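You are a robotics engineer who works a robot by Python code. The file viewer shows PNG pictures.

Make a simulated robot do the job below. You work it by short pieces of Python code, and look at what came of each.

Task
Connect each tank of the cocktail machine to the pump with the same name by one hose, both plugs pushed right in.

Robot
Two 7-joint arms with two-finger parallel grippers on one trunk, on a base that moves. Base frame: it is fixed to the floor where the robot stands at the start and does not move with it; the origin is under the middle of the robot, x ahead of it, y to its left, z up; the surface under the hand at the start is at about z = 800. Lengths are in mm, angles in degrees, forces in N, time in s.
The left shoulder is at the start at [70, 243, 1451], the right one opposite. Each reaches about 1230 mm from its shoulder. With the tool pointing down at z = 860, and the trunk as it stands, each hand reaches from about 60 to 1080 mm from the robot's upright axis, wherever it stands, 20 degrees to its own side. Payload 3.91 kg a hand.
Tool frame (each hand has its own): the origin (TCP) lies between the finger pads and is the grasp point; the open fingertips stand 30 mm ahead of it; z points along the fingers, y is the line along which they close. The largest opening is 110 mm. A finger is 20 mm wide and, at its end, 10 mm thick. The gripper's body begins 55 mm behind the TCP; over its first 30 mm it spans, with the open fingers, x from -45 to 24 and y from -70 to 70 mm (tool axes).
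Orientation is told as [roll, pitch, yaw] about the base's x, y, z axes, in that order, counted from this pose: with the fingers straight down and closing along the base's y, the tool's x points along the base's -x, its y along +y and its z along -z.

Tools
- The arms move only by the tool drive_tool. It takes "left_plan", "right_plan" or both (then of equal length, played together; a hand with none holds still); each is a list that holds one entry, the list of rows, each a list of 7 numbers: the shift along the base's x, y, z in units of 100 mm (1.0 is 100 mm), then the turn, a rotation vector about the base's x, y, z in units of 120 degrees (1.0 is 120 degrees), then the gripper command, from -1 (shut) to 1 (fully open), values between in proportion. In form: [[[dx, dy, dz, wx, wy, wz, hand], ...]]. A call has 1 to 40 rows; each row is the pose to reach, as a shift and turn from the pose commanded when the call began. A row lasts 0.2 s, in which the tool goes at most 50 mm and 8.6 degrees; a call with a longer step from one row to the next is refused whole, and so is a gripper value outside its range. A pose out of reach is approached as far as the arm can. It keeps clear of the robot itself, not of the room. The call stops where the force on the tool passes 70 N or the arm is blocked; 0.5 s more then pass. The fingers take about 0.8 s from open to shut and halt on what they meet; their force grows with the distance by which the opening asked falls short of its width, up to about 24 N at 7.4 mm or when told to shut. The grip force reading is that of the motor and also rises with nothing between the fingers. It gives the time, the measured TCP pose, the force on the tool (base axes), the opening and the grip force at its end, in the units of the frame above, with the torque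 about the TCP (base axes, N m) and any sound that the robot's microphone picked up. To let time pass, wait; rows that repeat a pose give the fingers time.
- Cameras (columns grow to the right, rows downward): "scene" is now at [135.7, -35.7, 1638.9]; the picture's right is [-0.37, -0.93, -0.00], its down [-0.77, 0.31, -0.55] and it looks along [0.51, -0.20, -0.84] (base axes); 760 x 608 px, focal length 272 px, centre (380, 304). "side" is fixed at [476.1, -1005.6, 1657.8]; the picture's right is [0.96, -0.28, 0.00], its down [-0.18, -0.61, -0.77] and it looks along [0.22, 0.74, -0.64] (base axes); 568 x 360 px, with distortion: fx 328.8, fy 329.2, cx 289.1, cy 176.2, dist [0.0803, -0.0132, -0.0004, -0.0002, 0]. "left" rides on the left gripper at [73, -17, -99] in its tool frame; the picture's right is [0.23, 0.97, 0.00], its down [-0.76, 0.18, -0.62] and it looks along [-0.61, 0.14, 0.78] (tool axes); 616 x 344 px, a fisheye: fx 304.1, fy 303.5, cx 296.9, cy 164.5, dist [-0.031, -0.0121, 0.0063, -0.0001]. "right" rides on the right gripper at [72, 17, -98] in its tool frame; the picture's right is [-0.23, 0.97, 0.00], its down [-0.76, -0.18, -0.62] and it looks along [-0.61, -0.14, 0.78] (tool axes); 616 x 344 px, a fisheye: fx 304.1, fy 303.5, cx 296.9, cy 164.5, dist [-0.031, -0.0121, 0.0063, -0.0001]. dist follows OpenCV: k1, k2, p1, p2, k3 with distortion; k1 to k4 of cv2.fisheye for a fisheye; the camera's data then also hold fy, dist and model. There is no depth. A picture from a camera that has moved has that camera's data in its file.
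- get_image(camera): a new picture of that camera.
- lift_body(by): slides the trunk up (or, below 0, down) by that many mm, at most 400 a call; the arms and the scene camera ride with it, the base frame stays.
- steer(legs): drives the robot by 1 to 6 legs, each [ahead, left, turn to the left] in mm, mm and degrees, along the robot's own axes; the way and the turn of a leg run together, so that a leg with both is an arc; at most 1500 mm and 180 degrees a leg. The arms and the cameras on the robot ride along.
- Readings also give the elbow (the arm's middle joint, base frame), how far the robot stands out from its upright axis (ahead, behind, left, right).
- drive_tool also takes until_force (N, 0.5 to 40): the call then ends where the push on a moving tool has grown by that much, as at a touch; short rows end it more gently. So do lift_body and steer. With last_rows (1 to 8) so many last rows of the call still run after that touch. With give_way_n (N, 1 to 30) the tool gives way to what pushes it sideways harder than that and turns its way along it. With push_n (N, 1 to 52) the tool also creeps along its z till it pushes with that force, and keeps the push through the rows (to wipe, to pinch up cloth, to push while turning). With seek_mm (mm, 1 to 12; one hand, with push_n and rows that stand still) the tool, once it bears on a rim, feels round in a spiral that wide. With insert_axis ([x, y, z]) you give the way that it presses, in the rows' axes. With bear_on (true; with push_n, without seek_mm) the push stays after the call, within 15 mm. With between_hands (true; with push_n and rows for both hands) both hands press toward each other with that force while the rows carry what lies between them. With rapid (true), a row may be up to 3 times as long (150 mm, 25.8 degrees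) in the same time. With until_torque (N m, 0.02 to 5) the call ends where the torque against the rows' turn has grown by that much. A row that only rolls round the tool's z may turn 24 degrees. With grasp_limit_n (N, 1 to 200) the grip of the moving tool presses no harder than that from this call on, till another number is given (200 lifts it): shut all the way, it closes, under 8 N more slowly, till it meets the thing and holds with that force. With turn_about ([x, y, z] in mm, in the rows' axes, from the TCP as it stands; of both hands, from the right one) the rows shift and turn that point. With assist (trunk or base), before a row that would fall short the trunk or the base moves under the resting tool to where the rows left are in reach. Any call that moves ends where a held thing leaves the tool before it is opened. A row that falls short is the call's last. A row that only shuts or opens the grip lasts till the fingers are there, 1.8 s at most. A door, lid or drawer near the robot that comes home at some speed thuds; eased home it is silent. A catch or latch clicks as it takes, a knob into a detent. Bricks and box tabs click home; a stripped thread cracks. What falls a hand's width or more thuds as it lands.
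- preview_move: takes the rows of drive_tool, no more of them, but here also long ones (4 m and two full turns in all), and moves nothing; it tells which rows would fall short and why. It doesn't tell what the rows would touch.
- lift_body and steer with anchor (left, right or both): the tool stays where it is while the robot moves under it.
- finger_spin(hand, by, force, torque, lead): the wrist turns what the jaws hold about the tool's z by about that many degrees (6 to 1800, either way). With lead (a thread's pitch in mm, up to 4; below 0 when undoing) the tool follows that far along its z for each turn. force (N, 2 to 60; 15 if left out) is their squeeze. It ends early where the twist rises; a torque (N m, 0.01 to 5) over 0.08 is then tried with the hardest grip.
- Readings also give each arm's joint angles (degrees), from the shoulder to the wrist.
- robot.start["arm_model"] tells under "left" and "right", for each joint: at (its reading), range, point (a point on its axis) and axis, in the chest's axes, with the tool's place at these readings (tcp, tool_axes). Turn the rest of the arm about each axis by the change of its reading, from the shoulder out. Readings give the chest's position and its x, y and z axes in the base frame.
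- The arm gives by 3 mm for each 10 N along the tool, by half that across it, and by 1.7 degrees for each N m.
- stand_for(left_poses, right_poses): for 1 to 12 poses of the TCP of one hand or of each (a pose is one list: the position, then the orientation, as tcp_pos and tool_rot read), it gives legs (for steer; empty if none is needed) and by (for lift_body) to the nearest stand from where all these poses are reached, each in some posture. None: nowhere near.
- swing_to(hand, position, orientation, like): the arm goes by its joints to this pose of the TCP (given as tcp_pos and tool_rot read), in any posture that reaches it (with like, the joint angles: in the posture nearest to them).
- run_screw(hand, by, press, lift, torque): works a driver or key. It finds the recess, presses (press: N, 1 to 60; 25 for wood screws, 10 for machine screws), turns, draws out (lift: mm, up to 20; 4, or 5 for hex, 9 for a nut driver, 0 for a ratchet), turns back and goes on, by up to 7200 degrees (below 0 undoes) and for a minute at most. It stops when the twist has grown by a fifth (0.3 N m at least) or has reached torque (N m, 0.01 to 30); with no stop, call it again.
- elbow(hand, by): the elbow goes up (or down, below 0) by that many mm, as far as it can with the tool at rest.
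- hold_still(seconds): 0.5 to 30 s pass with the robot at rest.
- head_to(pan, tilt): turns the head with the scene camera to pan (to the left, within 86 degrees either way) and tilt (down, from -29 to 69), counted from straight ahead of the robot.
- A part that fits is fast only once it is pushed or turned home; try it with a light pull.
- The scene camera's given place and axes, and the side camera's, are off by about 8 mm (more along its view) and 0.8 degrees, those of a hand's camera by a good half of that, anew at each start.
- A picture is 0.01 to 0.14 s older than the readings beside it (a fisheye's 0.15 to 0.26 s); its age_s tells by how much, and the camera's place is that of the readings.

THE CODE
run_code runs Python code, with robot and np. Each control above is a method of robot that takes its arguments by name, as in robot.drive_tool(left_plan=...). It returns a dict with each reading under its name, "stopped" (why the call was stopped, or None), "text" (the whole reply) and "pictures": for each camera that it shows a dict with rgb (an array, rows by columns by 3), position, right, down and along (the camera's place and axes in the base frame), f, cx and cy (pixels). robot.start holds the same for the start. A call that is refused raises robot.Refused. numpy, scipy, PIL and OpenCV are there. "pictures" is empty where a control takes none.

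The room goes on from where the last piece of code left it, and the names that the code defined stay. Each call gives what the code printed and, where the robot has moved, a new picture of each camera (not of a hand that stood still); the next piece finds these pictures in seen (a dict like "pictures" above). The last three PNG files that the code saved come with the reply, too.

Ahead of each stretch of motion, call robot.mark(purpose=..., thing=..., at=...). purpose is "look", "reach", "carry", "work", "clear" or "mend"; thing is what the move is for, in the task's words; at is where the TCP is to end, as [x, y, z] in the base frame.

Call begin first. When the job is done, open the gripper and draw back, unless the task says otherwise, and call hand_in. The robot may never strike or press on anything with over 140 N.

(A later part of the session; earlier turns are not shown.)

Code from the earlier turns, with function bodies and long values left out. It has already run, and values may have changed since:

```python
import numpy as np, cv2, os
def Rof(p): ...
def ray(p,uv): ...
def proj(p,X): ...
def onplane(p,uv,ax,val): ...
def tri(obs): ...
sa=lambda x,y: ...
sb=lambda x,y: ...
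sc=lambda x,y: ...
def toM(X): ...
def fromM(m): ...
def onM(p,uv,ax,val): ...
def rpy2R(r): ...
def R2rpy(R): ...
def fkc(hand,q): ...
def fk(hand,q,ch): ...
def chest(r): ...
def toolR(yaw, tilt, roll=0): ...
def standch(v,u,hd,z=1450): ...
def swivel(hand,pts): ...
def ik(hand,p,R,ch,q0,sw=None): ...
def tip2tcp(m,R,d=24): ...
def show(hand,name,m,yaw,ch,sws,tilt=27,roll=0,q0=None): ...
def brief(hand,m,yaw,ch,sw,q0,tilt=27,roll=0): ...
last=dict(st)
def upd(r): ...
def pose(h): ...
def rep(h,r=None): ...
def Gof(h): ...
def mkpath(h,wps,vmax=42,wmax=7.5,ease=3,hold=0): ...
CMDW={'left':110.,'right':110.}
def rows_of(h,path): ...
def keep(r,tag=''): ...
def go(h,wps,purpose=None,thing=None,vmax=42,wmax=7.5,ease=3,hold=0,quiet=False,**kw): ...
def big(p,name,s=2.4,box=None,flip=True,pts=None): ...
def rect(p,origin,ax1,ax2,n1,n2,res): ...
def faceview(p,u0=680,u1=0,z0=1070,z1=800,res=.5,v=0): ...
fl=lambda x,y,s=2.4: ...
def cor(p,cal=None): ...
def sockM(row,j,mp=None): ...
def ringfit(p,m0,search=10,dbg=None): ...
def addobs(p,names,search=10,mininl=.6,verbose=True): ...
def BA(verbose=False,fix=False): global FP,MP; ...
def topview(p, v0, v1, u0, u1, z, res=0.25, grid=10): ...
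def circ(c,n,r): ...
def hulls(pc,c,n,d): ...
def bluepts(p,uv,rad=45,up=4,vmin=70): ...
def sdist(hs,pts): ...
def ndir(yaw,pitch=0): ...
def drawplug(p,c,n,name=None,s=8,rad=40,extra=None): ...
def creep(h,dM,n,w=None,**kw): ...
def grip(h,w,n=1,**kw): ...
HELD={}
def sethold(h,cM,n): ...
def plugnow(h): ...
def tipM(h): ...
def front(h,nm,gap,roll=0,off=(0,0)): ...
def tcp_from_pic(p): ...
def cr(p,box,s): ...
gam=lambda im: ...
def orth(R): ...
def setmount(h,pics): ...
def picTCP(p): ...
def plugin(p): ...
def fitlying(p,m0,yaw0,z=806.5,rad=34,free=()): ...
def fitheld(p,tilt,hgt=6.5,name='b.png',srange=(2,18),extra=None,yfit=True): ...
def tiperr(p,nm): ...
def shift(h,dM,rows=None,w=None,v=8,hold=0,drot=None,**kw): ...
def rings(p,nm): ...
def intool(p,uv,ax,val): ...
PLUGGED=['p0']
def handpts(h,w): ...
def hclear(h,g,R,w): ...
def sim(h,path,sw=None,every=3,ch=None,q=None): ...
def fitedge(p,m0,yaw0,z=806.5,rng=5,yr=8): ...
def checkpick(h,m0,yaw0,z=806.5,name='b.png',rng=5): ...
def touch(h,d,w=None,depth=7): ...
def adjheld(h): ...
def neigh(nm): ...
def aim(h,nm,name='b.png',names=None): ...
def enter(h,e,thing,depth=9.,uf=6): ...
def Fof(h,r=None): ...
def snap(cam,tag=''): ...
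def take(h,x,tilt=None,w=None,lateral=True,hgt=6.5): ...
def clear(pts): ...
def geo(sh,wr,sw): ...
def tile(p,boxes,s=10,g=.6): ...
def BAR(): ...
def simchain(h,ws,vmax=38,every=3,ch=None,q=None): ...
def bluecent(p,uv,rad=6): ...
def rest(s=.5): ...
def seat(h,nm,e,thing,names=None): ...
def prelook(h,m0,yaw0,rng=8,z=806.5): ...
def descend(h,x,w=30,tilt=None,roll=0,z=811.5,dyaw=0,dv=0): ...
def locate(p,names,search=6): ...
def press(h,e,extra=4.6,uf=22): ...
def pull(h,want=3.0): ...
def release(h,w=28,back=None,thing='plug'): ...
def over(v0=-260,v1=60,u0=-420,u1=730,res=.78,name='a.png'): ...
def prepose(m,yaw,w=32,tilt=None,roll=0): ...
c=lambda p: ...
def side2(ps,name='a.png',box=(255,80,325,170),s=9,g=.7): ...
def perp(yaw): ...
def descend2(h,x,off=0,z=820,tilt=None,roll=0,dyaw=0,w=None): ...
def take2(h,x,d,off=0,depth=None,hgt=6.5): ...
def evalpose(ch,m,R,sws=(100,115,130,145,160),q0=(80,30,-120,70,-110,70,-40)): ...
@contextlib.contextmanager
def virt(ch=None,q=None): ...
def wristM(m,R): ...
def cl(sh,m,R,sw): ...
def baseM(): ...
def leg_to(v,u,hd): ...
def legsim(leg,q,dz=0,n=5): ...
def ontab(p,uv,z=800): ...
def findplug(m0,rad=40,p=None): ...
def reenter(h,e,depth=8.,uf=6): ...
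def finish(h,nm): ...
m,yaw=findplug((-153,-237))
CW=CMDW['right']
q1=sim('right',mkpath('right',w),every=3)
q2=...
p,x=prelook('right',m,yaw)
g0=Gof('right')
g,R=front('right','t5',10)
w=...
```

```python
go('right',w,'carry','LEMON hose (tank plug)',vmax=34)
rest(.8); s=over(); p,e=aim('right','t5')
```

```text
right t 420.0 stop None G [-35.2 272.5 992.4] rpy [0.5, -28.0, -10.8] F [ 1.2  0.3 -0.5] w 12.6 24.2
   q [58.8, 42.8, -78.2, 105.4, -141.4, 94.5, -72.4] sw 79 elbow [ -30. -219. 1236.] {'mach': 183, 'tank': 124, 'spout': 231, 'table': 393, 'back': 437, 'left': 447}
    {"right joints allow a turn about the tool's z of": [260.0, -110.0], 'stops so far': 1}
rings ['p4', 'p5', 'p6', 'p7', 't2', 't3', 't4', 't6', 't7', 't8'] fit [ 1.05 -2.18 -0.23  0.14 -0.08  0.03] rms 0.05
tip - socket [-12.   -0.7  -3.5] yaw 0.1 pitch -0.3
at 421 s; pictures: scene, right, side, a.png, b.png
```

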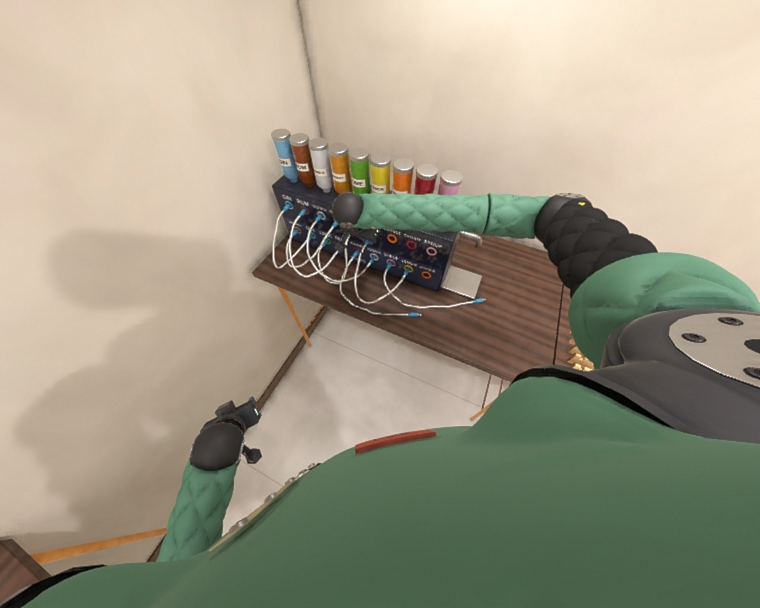

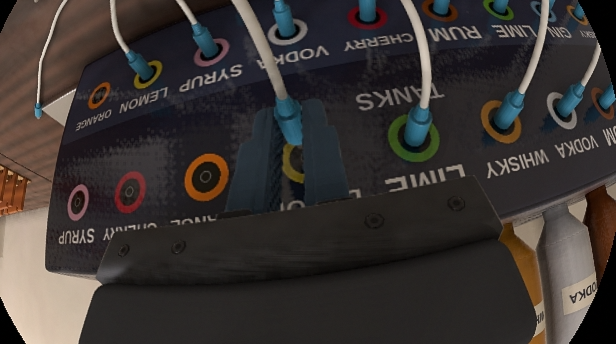

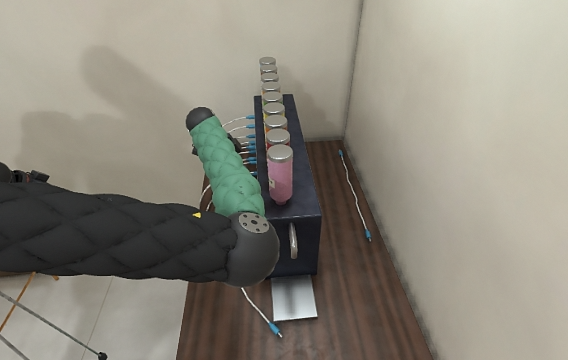

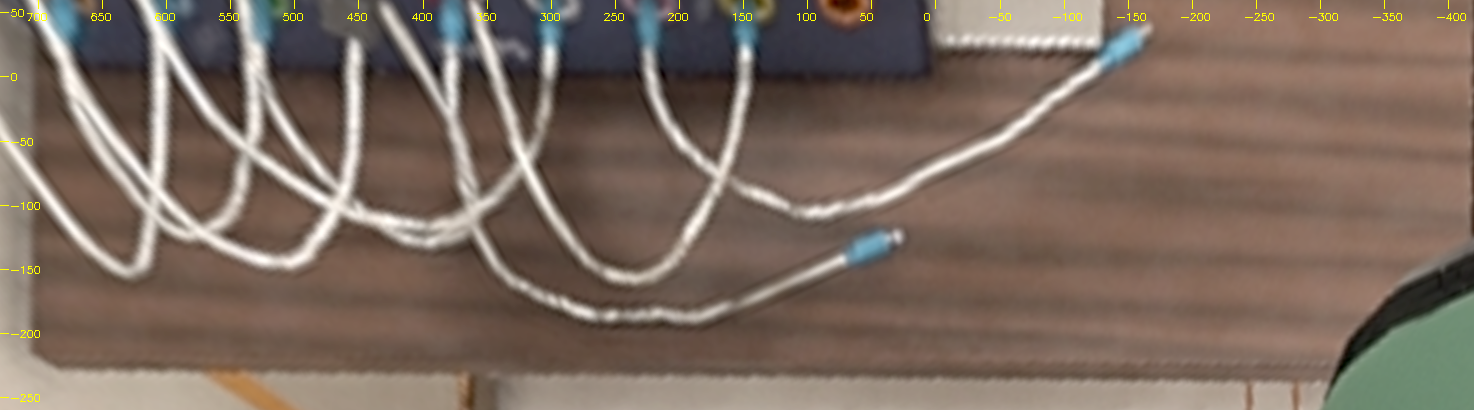

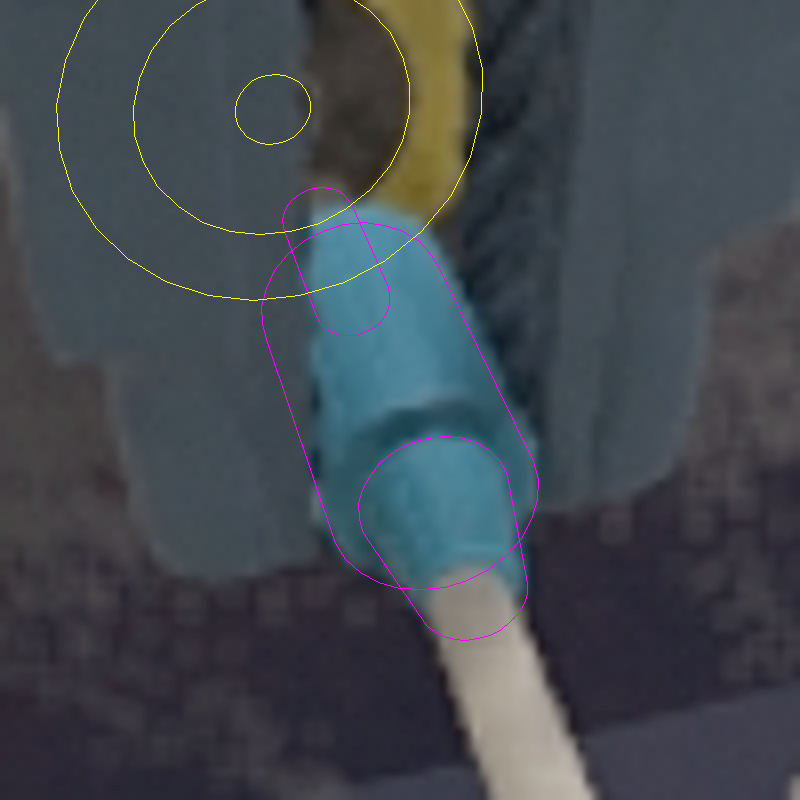

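```python
ok=seat('right','t5',e,'LEMON tank plug'); print(ok)
```

```text
right t 423.2 stop None G [-15.9 273.3 997. ] rpy [0.5, -27.7, -10.9] F [-3.1 -1.6 -0.9] w 12.6 23.9
   q [59.3, 43.2, -77.8, 103.9, -140.6, 93.4, -74.1] sw 79 elbow [ -26. -222. 1240.] {'mach': 183, 'tank': 115, 'spout': 232, 'table': 396, 'back': 436, 'left': 446}
    {"right joints allow a turn about the tool's z of": [270.0, -110.0], 'stops so far': 1}
rings ['p6', 'p7', 't2', 't3', 't4', 't6', 't7', 't8'] fit [-0.54 -1.76 -1.56  0.12 -0.05  0.02] rms 0.04
tip - socket [ 6.69  0.17 -0.11] yaw 0.1 pitch -0.5
right t 425.6 stop None G [-10.  272.8 995.4] rpy [0.4, -27.3, -10.8] F [-14.4  -2.    0.3] w 12.6 23.9
   q [59.5, 43.4, -77.7, 103.0, -140.0, 92.6, -75.0] sw 80 elbow [ -28. -221. 1243.] {'mach': 182, 'tank': 113, 'spout': 232, 'table': 396, 'back': 437, 'left': 446}
    {"right joints allow a turn about the tool's z of": [270.0, -110.0], 'heard': 'snap', 'stops so far': 1}
right t 426.7 stop None G [-10.  272.7 995.1] rpy [0.7, -28.2, -10.8] F [ 4.   2.3 -0.1] w 12.6 23.9
   q [59.5, 43.5, -77.9, 103.6, -141.0, 92.9, -74.4] sw 80 elbow [ -26. -223. 1241.] {'mach': 181, 'tank': 112, 'spout': 230, 'table': 395, 'back': 434, 'left': 448}
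    {'left_mean force': [-0.1, -0.23, 0.01], 'right_mean force': [4.0, 1.72, 0.88], "right joints allow a turn about the tool's z of": [270.0, -110.0], 'stops so far': 1}
rings ['p6', 'p7', 't2', 't3', 't4', 't6', 't7', 't8'] fit [ 0.88 -1.16 -1.51  0.11  0.   -0.01] rms 0.03
tip - socket [13.64  0.03 -0.36] yaw 0.2 pitch 0.0
True
at 427 s; pictures: scene, right, side, b.png
```

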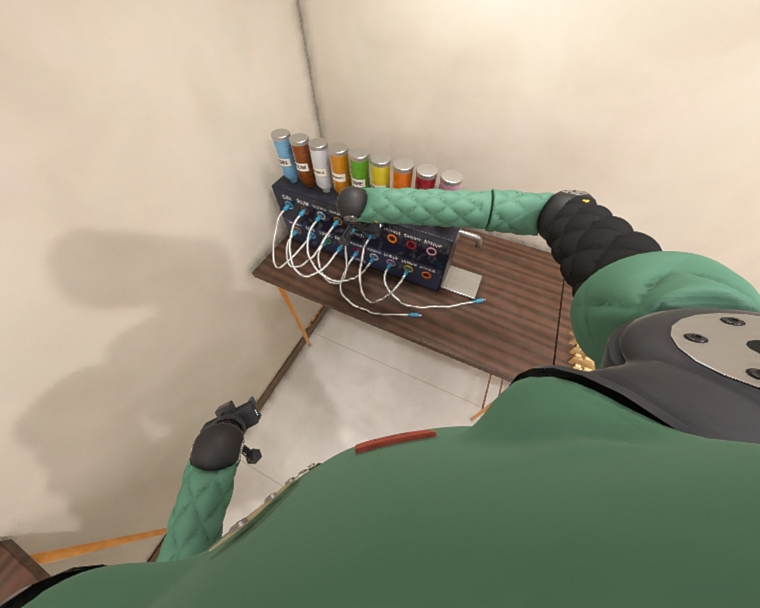

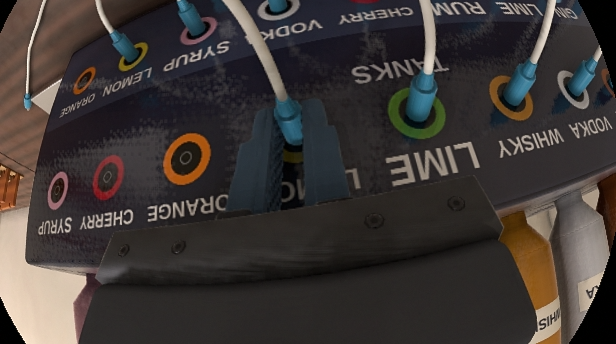

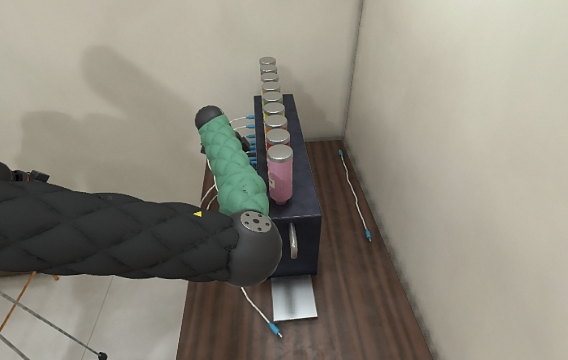

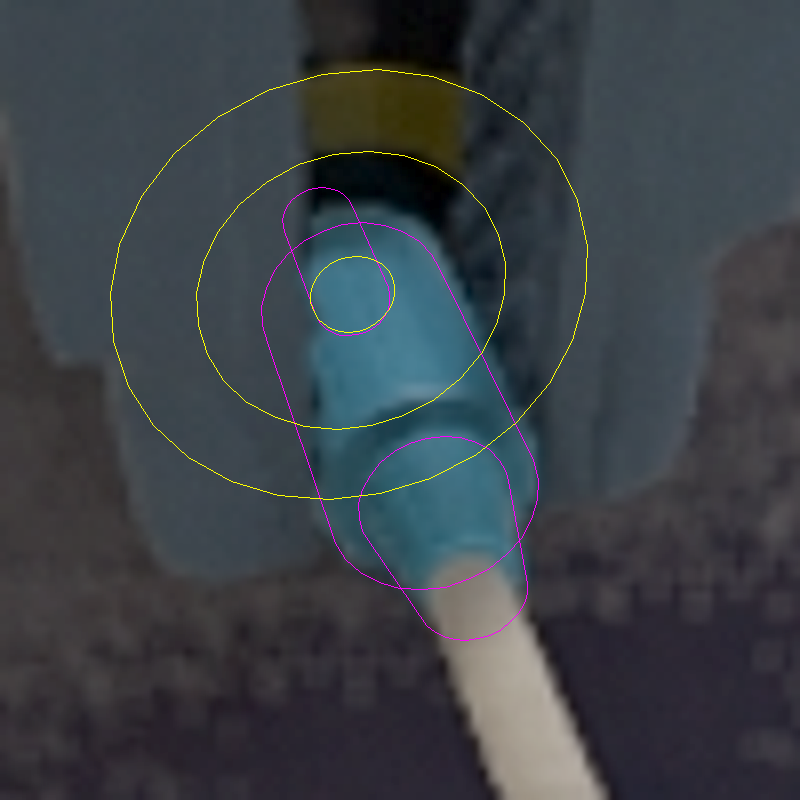

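```python
PLUGGED.append('t5'); m,yaw=findplug((-132,50),rad=25); g0=Gof('right'); CW=CMDW['right']; CMDW['right']=26
w=[(g0+[-24,-2,38],None,None),(np.array([-100,150,1005]),toolR(-30,22),26),(np.array([-138,80,915]),toolR(-60,25),26),prepose(m,yaw,w=26)]
q1=sim('right',mkpath('right',w),every=2)
g,R=front('right','t7',10)
with virt(None,q1):
    w2=[(np.array([m[0]-2,m[1]+5,808]),toolR(yaw,28),26)]; q2=sim('right',mkpath('right',w2,vmax=30),every=5)
with virt(None,q2):
    w3=[(Gof('right')+[-5,3,40],None,None),(np.array([-160,85,960]),toolR(-45,22),None),(np.array([-125,120,1020]),toolR(-15,24),None),(g+[-26,-2,6],R,None),(g,R,None)]
    q3=sim('right',mkpath('right',w3,vmax=30),every=2)
CMDW['right']=CW
```

```text
plug at [-131.8   50.1] yaw -66 size [4.4 8.3]
0 [-13, 273, 1004] [60, 44, -78, 104, -140, 94, -74] e0 sw 80 [-27, -220, 1245] arm m178 t107 sp228 tb395 b430 L442 hand m7 t35 pl4
2 [-55, 252, 1031] [60, 44, -76, 110, -138, 100, -68] e0 sw 78 [-26, -228, 1247] arm m199 t126 sp241 tb424 b429 L457 hand m47 pl33
4 [-83, 190, 1018] [55, 48, -73, 115, -134, 105, -54] e0 sw 77 [-33, -268, 1233] arm m198 t145 sp239 tb417 b436 L498 hand 
6 [-106, 139, 999] [50, 50, -71, 118, -131, 108, -39] e0 sw 76 [-42, -300, 1218] arm m194 t162 sp237 tb400 b445 L531 hand 
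8 [-126, 99, 961] [45, 51, -70, 118, -130, 110, -24] e0 sw 76 [-56, -322, 1196] arm m182 t178 sp229 tb360 b459 L552 hand 
10 [-141, 78, 896] [40, 49, -69, 114, -131, 111, -11] e0 sw 75 [-76, -324, 1161] arm m161 t186 sp213 tb292 b479 L552 hand 
12 [-143, 77, 864] [38, 47, -70, 110, -132, 111, -8] e0 sw 75 [-85, -316, 1145] arm m154 t188 sp206 tb255 b488 L545 hand z56
0 [-150, 71, 867] [38, 47, -70, 110, -132, 110, -9] e0 sw 75 [-88, -318, 1147] arm m160 t194 sp212 tb259 b491 L551 hand z59
4 [-134, 55, 808] [36, 47, -72, 105, -135, 104, -11] e0 sw 77 [-97, -327, 1137] arm m152 t189 sp202 tb200 b500 L566 hand z0
0 [-134, 55, 814] [36, 47, -72, 105, -135, 105, -11] e0 sw 77 [-96, -327, 1138] arm m152 t189 sp203 tb205 b499 L566 hand z6
2 [-141, 59, 858] [38, 48, -71, 110, -133, 108, -10] e0 sw 76 [-88, -329, 1151] arm m156 t190 sp209 tb250 b491 L563 hand z50
4 [-152, 70, 912] [40, 50, -70, 116, -132, 109, -15] e0 sw 76 [-76, -333, 1171] arm m177 t199 sp226 tb309 b479 L567 hand 
6 [-160, 86, 961] [44, 51, -71, 122, -132, 109, -25] e0 sw 76 [-62, -332, 1195] arm m204 t206 sp245 tb363 b465 L572 hand 
8 [-150, 103, 999] [48, 52, -73, 124, -133, 108, -38] e0 sw 77 [-49, -324, 1218] arm m221 t202 sp258 tb400 b452 L570 hand 
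10 [-128, 119, 1020] [52, 53, -75, 124, -135, 104, -52] e0 sw 79 [-39, -326, 1241] arm m228 t193 sp267 tb418 b442 L572 hand 
12 [-83, 128, 1008] [54, 56, -78, 122, -141, 97, -66] e0 sw 83 [-35, -341, 1258] arm m214 t178 sp261 tb401 b438 L582 hand 
14 [-40, 132, 996] [54, 57, -78, 118, -142, 92, -71] e0 sw 84 [-34, -349, 1265] arm m191 t151 sp245 tb388 b437 L581 hand m32
15 [-34, 133, 995] [54, 57, -78, 117, -142, 91, -72] e0 sw 85 [-34, -349, 1266] arm m188 t147 sp243 tb386 b437 L581 hand m26 t54
at 427 s; pictures: none, as the robot has not moved
```

```python
release('right',26,thing='LEMON tank plug')
robot.mark(purpose='reach',thing='CHERRY hose (tank plug)',at=fromM([m[0]-7,m[1]+16,832]).round(1).tolist())
r=upd(robot.elbow(hand='right',by=105)); rep('right',r); g0=Gof('right'); w[0]=(g0+[-24,-2,38],None,None)
sim('right',mkpath('right',w),every=3)
go('right',w)
p,x=prelook('right',m,yaw)
```

```text
right t 427.5 stop None G [-10.7 274.1 995.5] rpy [0.3, -27.6, -10.8] F [-0.6  0.2  0.3] w 26.3 0.1
   q [59.5, 43.3, -77.8, 103.3, -140.5, 92.9, -74.7] sw 79 elbow [ -30. -219. 1242.] {'mach': 181, 'tank': 113, 'spout': 231, 'table': 395, 'back': 436, 'left': 445}
right t 428.9 stop None G [-10.7 274.1 995. ] rpy [0.3, -27.8, -10.8] F [-0.2  0.8  0.8] w 26.3 0.0
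   q [75.3, 43.6, -98.9, 103.3, -132.0, 84.3, -65.7] sw 95 elbow [   1. -199. 1338.] {'mach': 187, 'tank': 109, 'spout': 269, 'table': 394, 'back': 410, 'left': 445}
    {'stops so far': 1}
0 [-14, 274, 1002] [76, 44, -99, 104, -131, 85, -66] e0 sw 95 [-3, -193, 1341] arm m181 t104 sp267 tb394 b406 L441 hand m8 t36 pl3
3 [-71, 220, 1024] [75, 47, -97, 113, -127, 93, -52] e0 sw 93 [-1, -223, 1341] arm m230 t132 sp286 tb421 b404 L478 hand pl43
6 [-106, 139, 999] [70, 51, -95, 118, -122, 97, -31] e0 sw 92 [-6, -273, 1321] arm m219 t147 sp273 tb400 b409 L531 hand 
9 [-134, 85, 933] [63, 52, -95, 117, -121, 99, -9] e0 sw 92 [-19, -291, 1282] arm m181 t162 sp239 tb331 b422 L556 hand 
12 [-143, 77, 864] [58, 48, -96, 110, -121, 99, 0] e0 sw 92 [-31, -271, 1242] arm m146 t162 sp206 tb255 b434 L545 hand z56
right t 432.0 stop None G [-142.9   75.1  862.7] rpy [-0.1, -28.2, -76.7] F [ 0.8  0.  -0.6] w 26.3 0.1
   q [57.3, 48.3, -94.5, 109.8, -121.6, 99.5, 0.3] sw 91 elbow [ -28. -274. 1238.] {'mach': 154, 'tank': 170, 'spout': 211, 'table': 262, 'back': 438, 'left': 549}
    {"right joints allow a turn about the tool's z of": [180.0, -180.0], 'stops so far': 1}
plug [-131.9   51.3  -68.2] score 2.12
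at 432 s; pictures: scene, right, side, b.png, a.png
```

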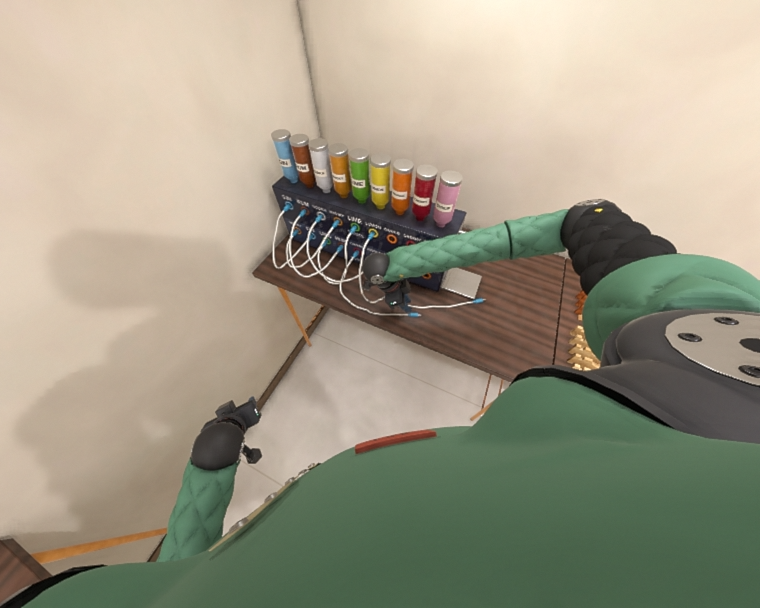

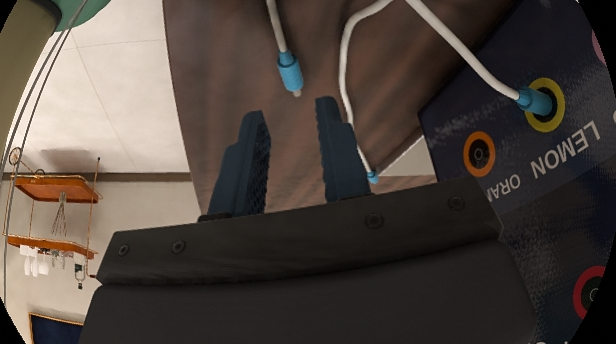

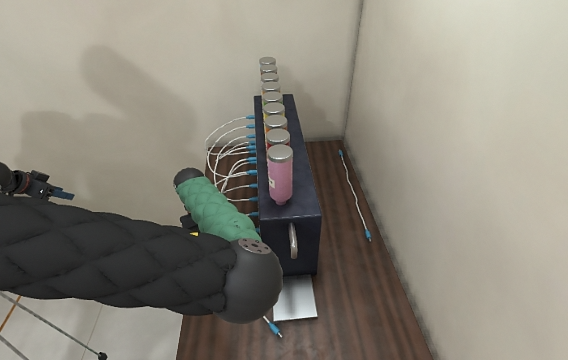

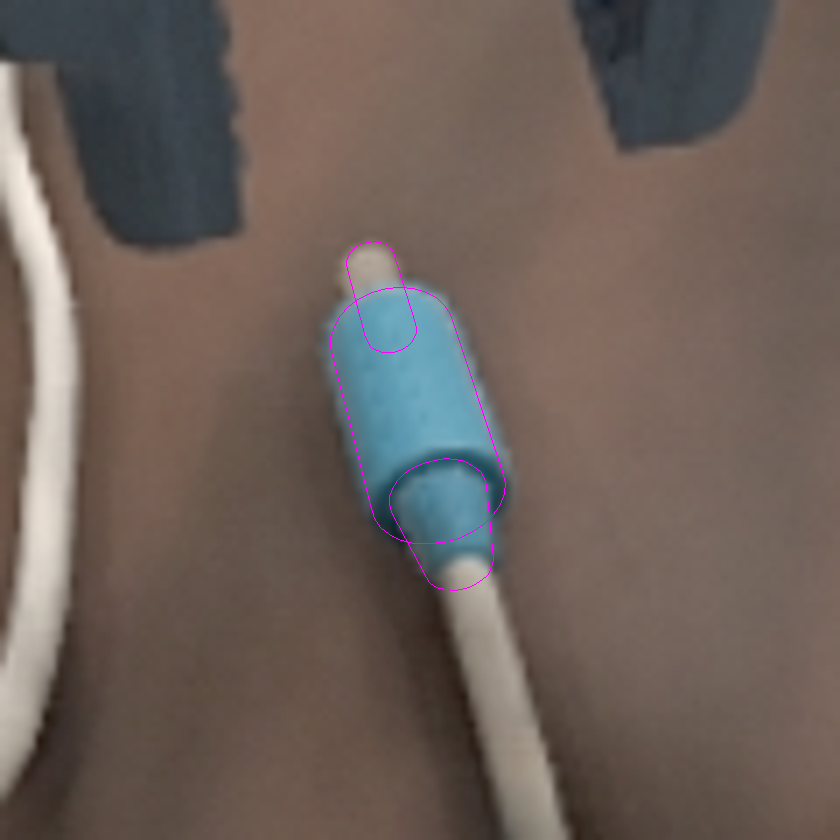

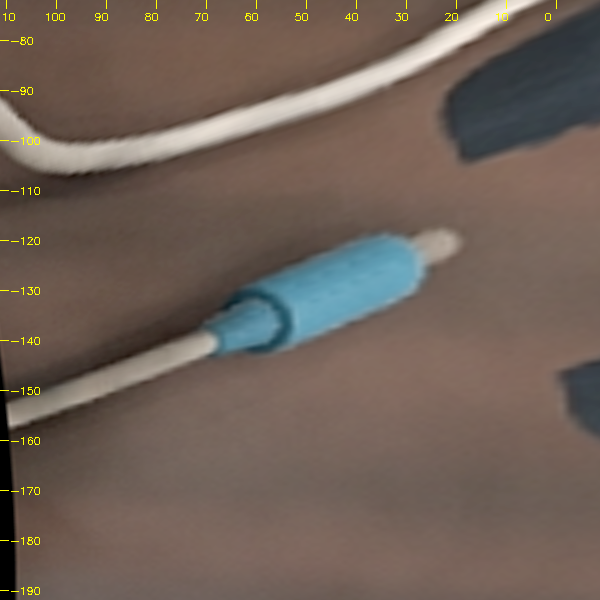

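```python
descend('right',x,w=26); rest(); q=take('right',x)
c_=HELD['right'][0]; assert -3.5<c_[0]<2.5 and last['right_grip_width']<13.5
g0=Gof('right'); g,R=front('right','t7',10)
w=[(g0+[-5,3,40],None,None),(np.array([-160,90,950]),toolR(-48,24),None),(np.array([-125,130,1005]),toolR(-18,26),None),(g+[-26,0,4],R,None),(g,R,None)]
sim('right',mkpath('right',w,vmax=26),every=3);
```

```text
plug [-129.7   48.8  -68.1] score 1.73
needed shift [ 1.8 -4.8  0. ] along 5.2 yaw diff 0.2 G [-132.2   55.1  813. ]
right t 436.4 stop stopped in row 6 (right hand): the force on the tool changed by as much as was asked; the commanded pose now lies on the row's line, as far along as the tool got G [-133.6   53.2  808. ] rpy [0.2, -28.0, -78.3] F [-0.9 -0.7  1.3] w 26.3 0.0
   q [53.9, 48.4, -95.8, 105.8, -124.7, 94.9, 0.0] sw 93 elbow [ -38. -286. 1216.] {'mach': 138, 'tank': 173, 'spout': 193, 'table': 205, 'back': 448, 'left': 571}
right t 437.2 stop None G [-133.4   52.8  808.1] rpy [0.3, -28.1, -78.3] F [ 0.3 -1.2  2. ] w 12.7 23.8
   q [53.9, 48.5, -95.8, 105.9, -124.8, 94.8, 0.1] sw 93 elbow [ -36. -286. 1215.] {'mach': 139, 'tank': 173, 'spout': 193, 'table': 205, 'back': 448, 'left': 572}
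    {'left_mean force': [0.24, -0.12, 0.12], 'right_mean force': [0.19, -0.25, 1.1], "right joints allow a turn about the tool's z of": [190.0, -180.0], 'stops so far': 1}
held s 10.75 dy -1.0 score 8.71 [-2.5 -1.  29.3]
0 [-132, 54, 813] [54, 49, -96, 106, -124, 95, 0] e0 sw 93 [-41, -286, 1222] arm m130 t164 sp187 tb204 b444 L567 hand z5
3 [-142, 62, 874] [57, 50, -94, 112, -122, 99, 0] e0 sw 91 [-31, -291, 1245] arm m151 t167 sp210 tb267 b434 L562 hand 
6 [-159, 86, 941] [62, 51, -94, 120, -123, 101, -10] e0 sw 90 [-20, -287, 1275] arm m197 t179 sp248 tb339 b423 L560 hand 
9 [-144, 119, 993] [68, 51, -96, 123, -126, 100, -29] e0 sw 91 [-8, -272, 1309] arm m229 t175 sp277 tb390 b411 L550 hand 
12 [-102, 132, 1004] [72, 54, -100, 123, -133, 93, -50] e0 sw 95 [-3, -293, 1337] arm m232 t170 sp286 tb397 b406 L568 hand 
15 [-40, 133, 996] [74, 57, -101, 119, -136, 85, -62] e0 sw 97 [-4, -320, 1352] arm m195 t141 sp260 tb387 b407 L581 hand m32
16 [-35, 133, 995] [74, 57, -101, 118, -136, 85, -63] e0 sw 97 [-4, -322, 1352] arm m191 t138 sp257 tb387 b407 L581 hand m27 t55
at 437 s; pictures: scene, right, side, a.png, b.png
```

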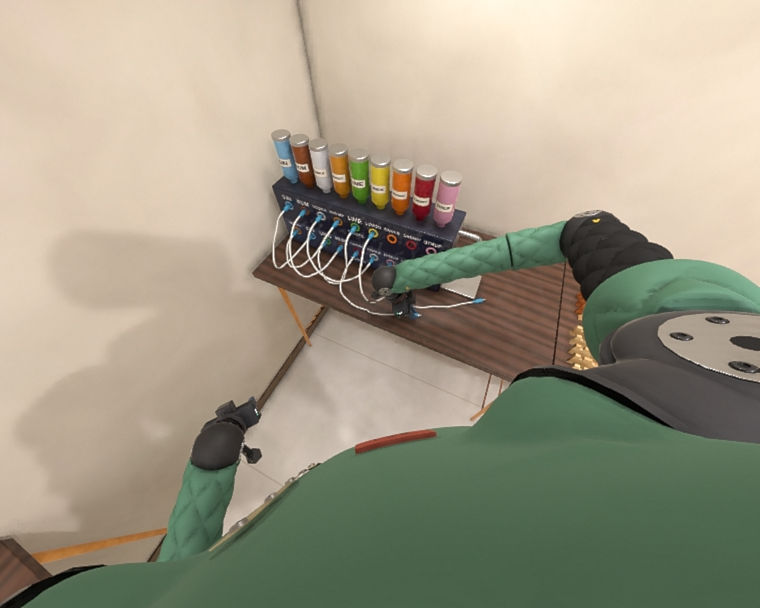

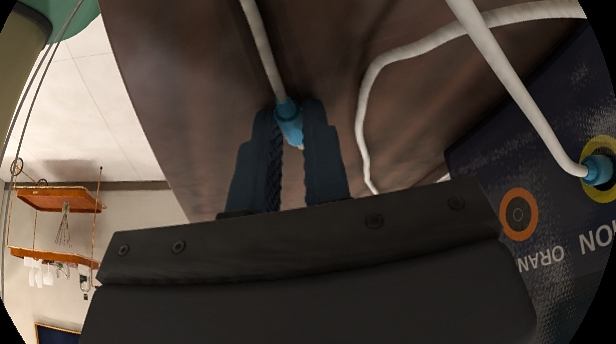

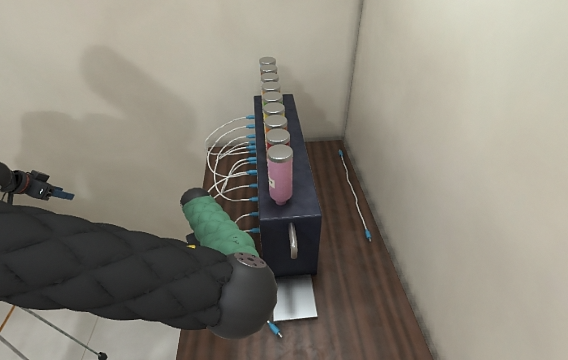

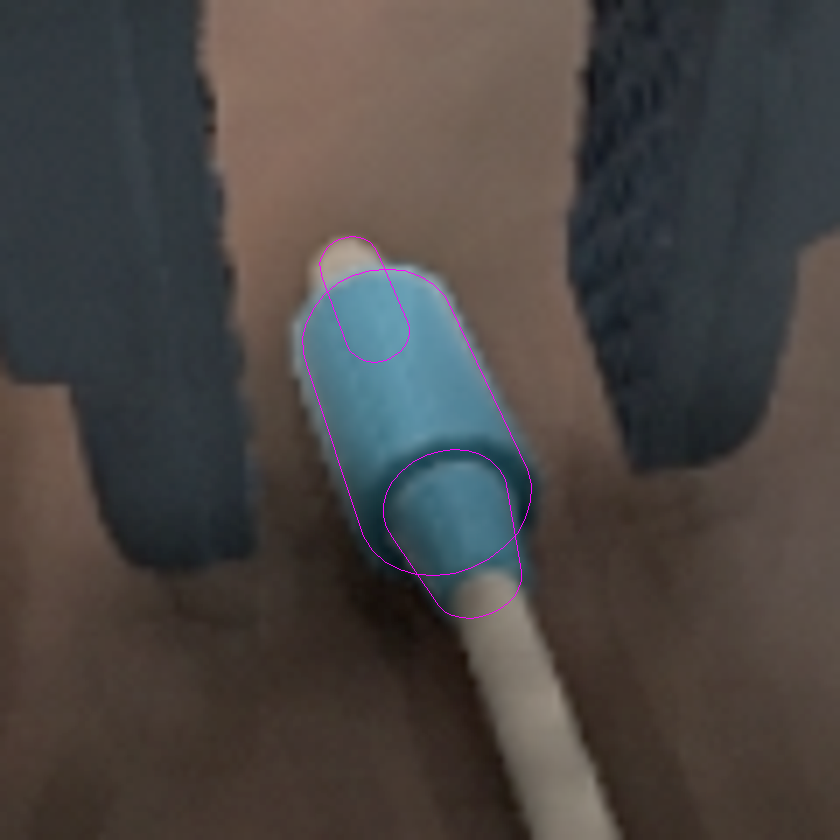

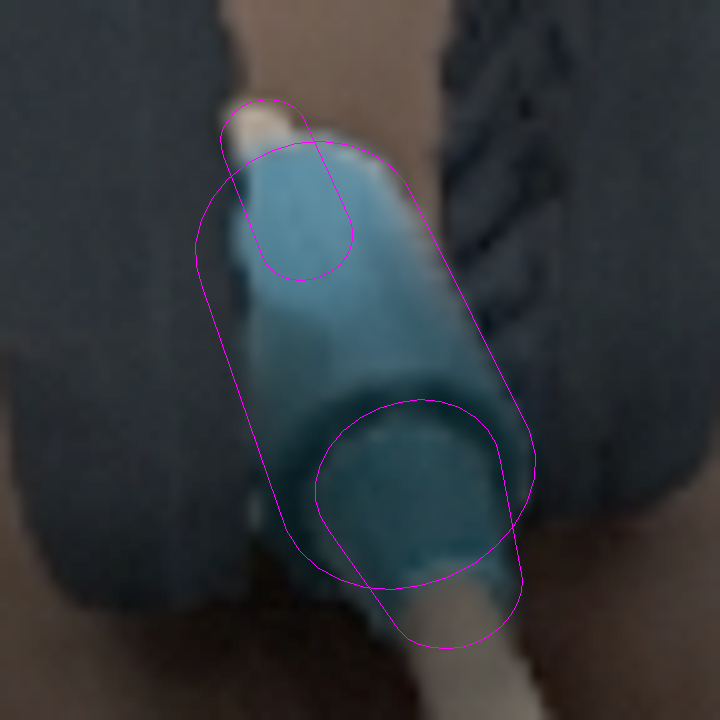

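```python
go('right',w,'carry','CHERRY hose (tank plug)',vmax=26)
rest(.8); s=snap('scene'); big(s,'a.png',s=5,box=(250,180,500,350),flip=False); p,e=aim('right','t7')
```

```text
right t 441.0 stop None G [-37.7 132.9 995. ] rpy [0.3, -28.0, -10.9] F [-0.3 -0.2 -1.5] w 12.4 23.8
   q [73.3, 57.0, -101.0, 119.0, -136.9, 85.0, -62.2] sw 97 elbow [   0. -321. 1348.] {'mach': 205, 'tank': 149, 'spout': 268, 'table': 393, 'back': 410, 'left': 587}
    {"right joints allow a turn about the tool's z of": [270.0, -130.0], 'stops so far': 1}
rings ['p6', 'p8', 't4', 't5', 't6', 't8'] fit [ 1.07 -0.5  -2.57  0.06 -0.06 -0.01] rms 0.06
tip - socket [-12.45  -0.33  -1.17] yaw -0.0 pitch -0.0
at 442 s; pictures: scene, right, side, a.png, b.png
```

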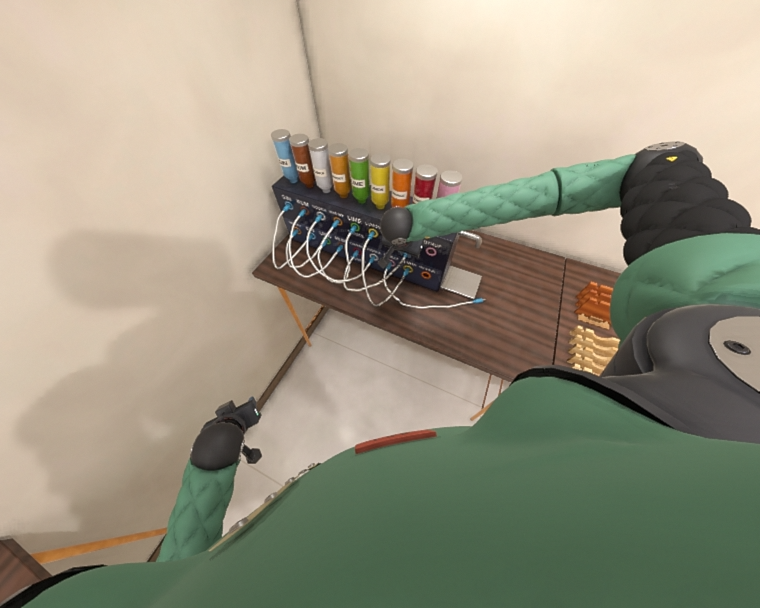

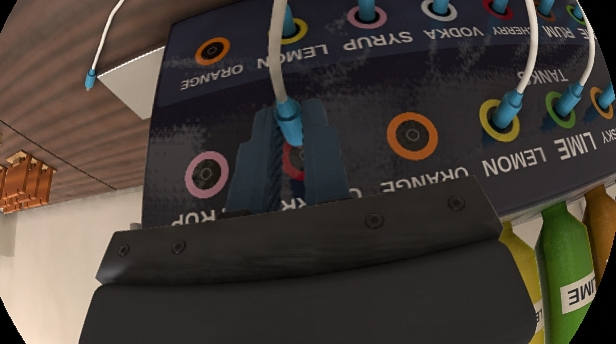

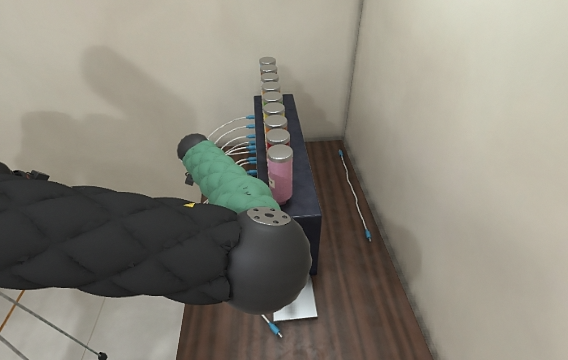

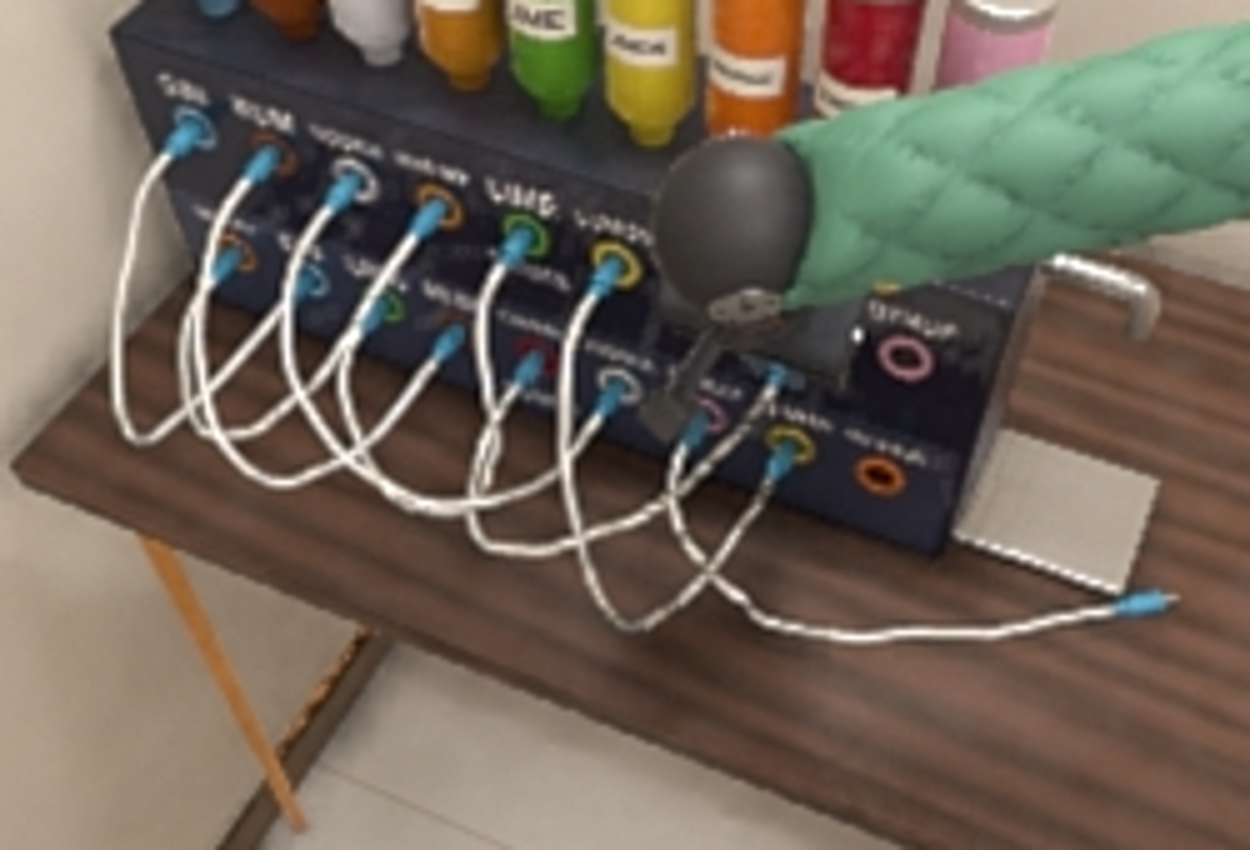

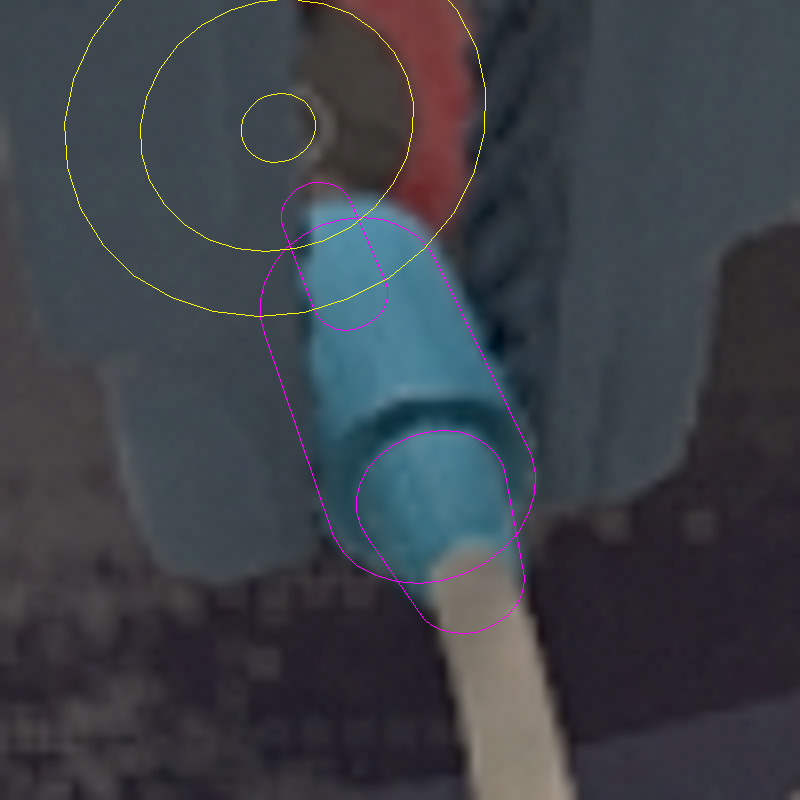

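```python
ok=seat('right','t7',e,'CHERRY tank plug'); print(ok)
```

```text
right t 444.6 stop stopped in row 10 (right hand): the force on the tool changed by as much as was asked; the commanded pose now lies on the row's line, as far along as the tool got G [-18.6 132.6 996.3] rpy [0.3, -27.4, -10.8] F [-1.6  1.   0.3] w 12.4 24.0
   q [73.6, 57.8, -100.5, 117.3, -135.9, 83.2, -64.5] sw 97 elbow [  -0. -331. 1350.] {'mach': 192, 'tank': 136, 'spout': 259, 'table': 396, 'back': 410, 'left': 587}
    {"right joints allow a turn about the tool's z of": [270.0, -120.0], 'stops so far': 1, 'stopped in row 10 (right hand)': "the force on the tool changed by as much as was asked; the commanded pose now lies on the row's line, as far along as the tool got"}
rings ['p8', 't4', 't5', 't6', 't8'] fit [ 1.04 -1.11 -1.72  0.26  0.08 -0.06] rms 0.04
tip - socket [ 7.   -0.01 -0.36] yaw 0.2 pitch -0.3
right t 447.1 stop None G [-12.2 132.2 995.9] rpy [0.0, -27.4, -10.5] F [-10.9   1.   -2.4] w 12.4 23.8
   q [73.7, 57.9, -100.4, 116.5, -135.6, 82.8, -65.5] sw 97 elbow [   1. -332. 1354.] {'mach': 187, 'tank': 131, 'spout': 256, 'table': 396, 'back': 411, 'left': 586}
    {"right joints allow a turn about the tool's z of": [270.0, -120.0], 'heard': 'snap', 'stops so far': 1}
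right t 448.1 stop None G [-12.2 132.3 995.6] rpy [0.2, -28.1, -10.7] F [ 4.   2.4 -1.5] w 12.4 23.7
   q [73.6, 57.7, -100.5, 116.9, -136.5, 83.5, -64.8] sw 97 elbow [  -2. -325. 1352.] {'mach': 188, 'tank': 133, 'spout': 257, 'table': 394, 'back': 410, 'left': 585}
    {'left_mean force': [-0.03, -0.29, 0.02], 'right_mean force': [3.32, 0.9, -1.14], "right joints allow a turn about the tool's z of": [270.0, -120.0], 'stops so far': 1}
rings ['p8', 't4', 't5', 't6', 't8'] fit [ 0.98 -1.46 -2.24  0.05  0.01  0.  ] rms 0.02
tip - socket [13.06 -0.07 -0.31] yaw 0.1 pitch 0.2
True
at 448 s; pictures: scene, right, side, b.png
```

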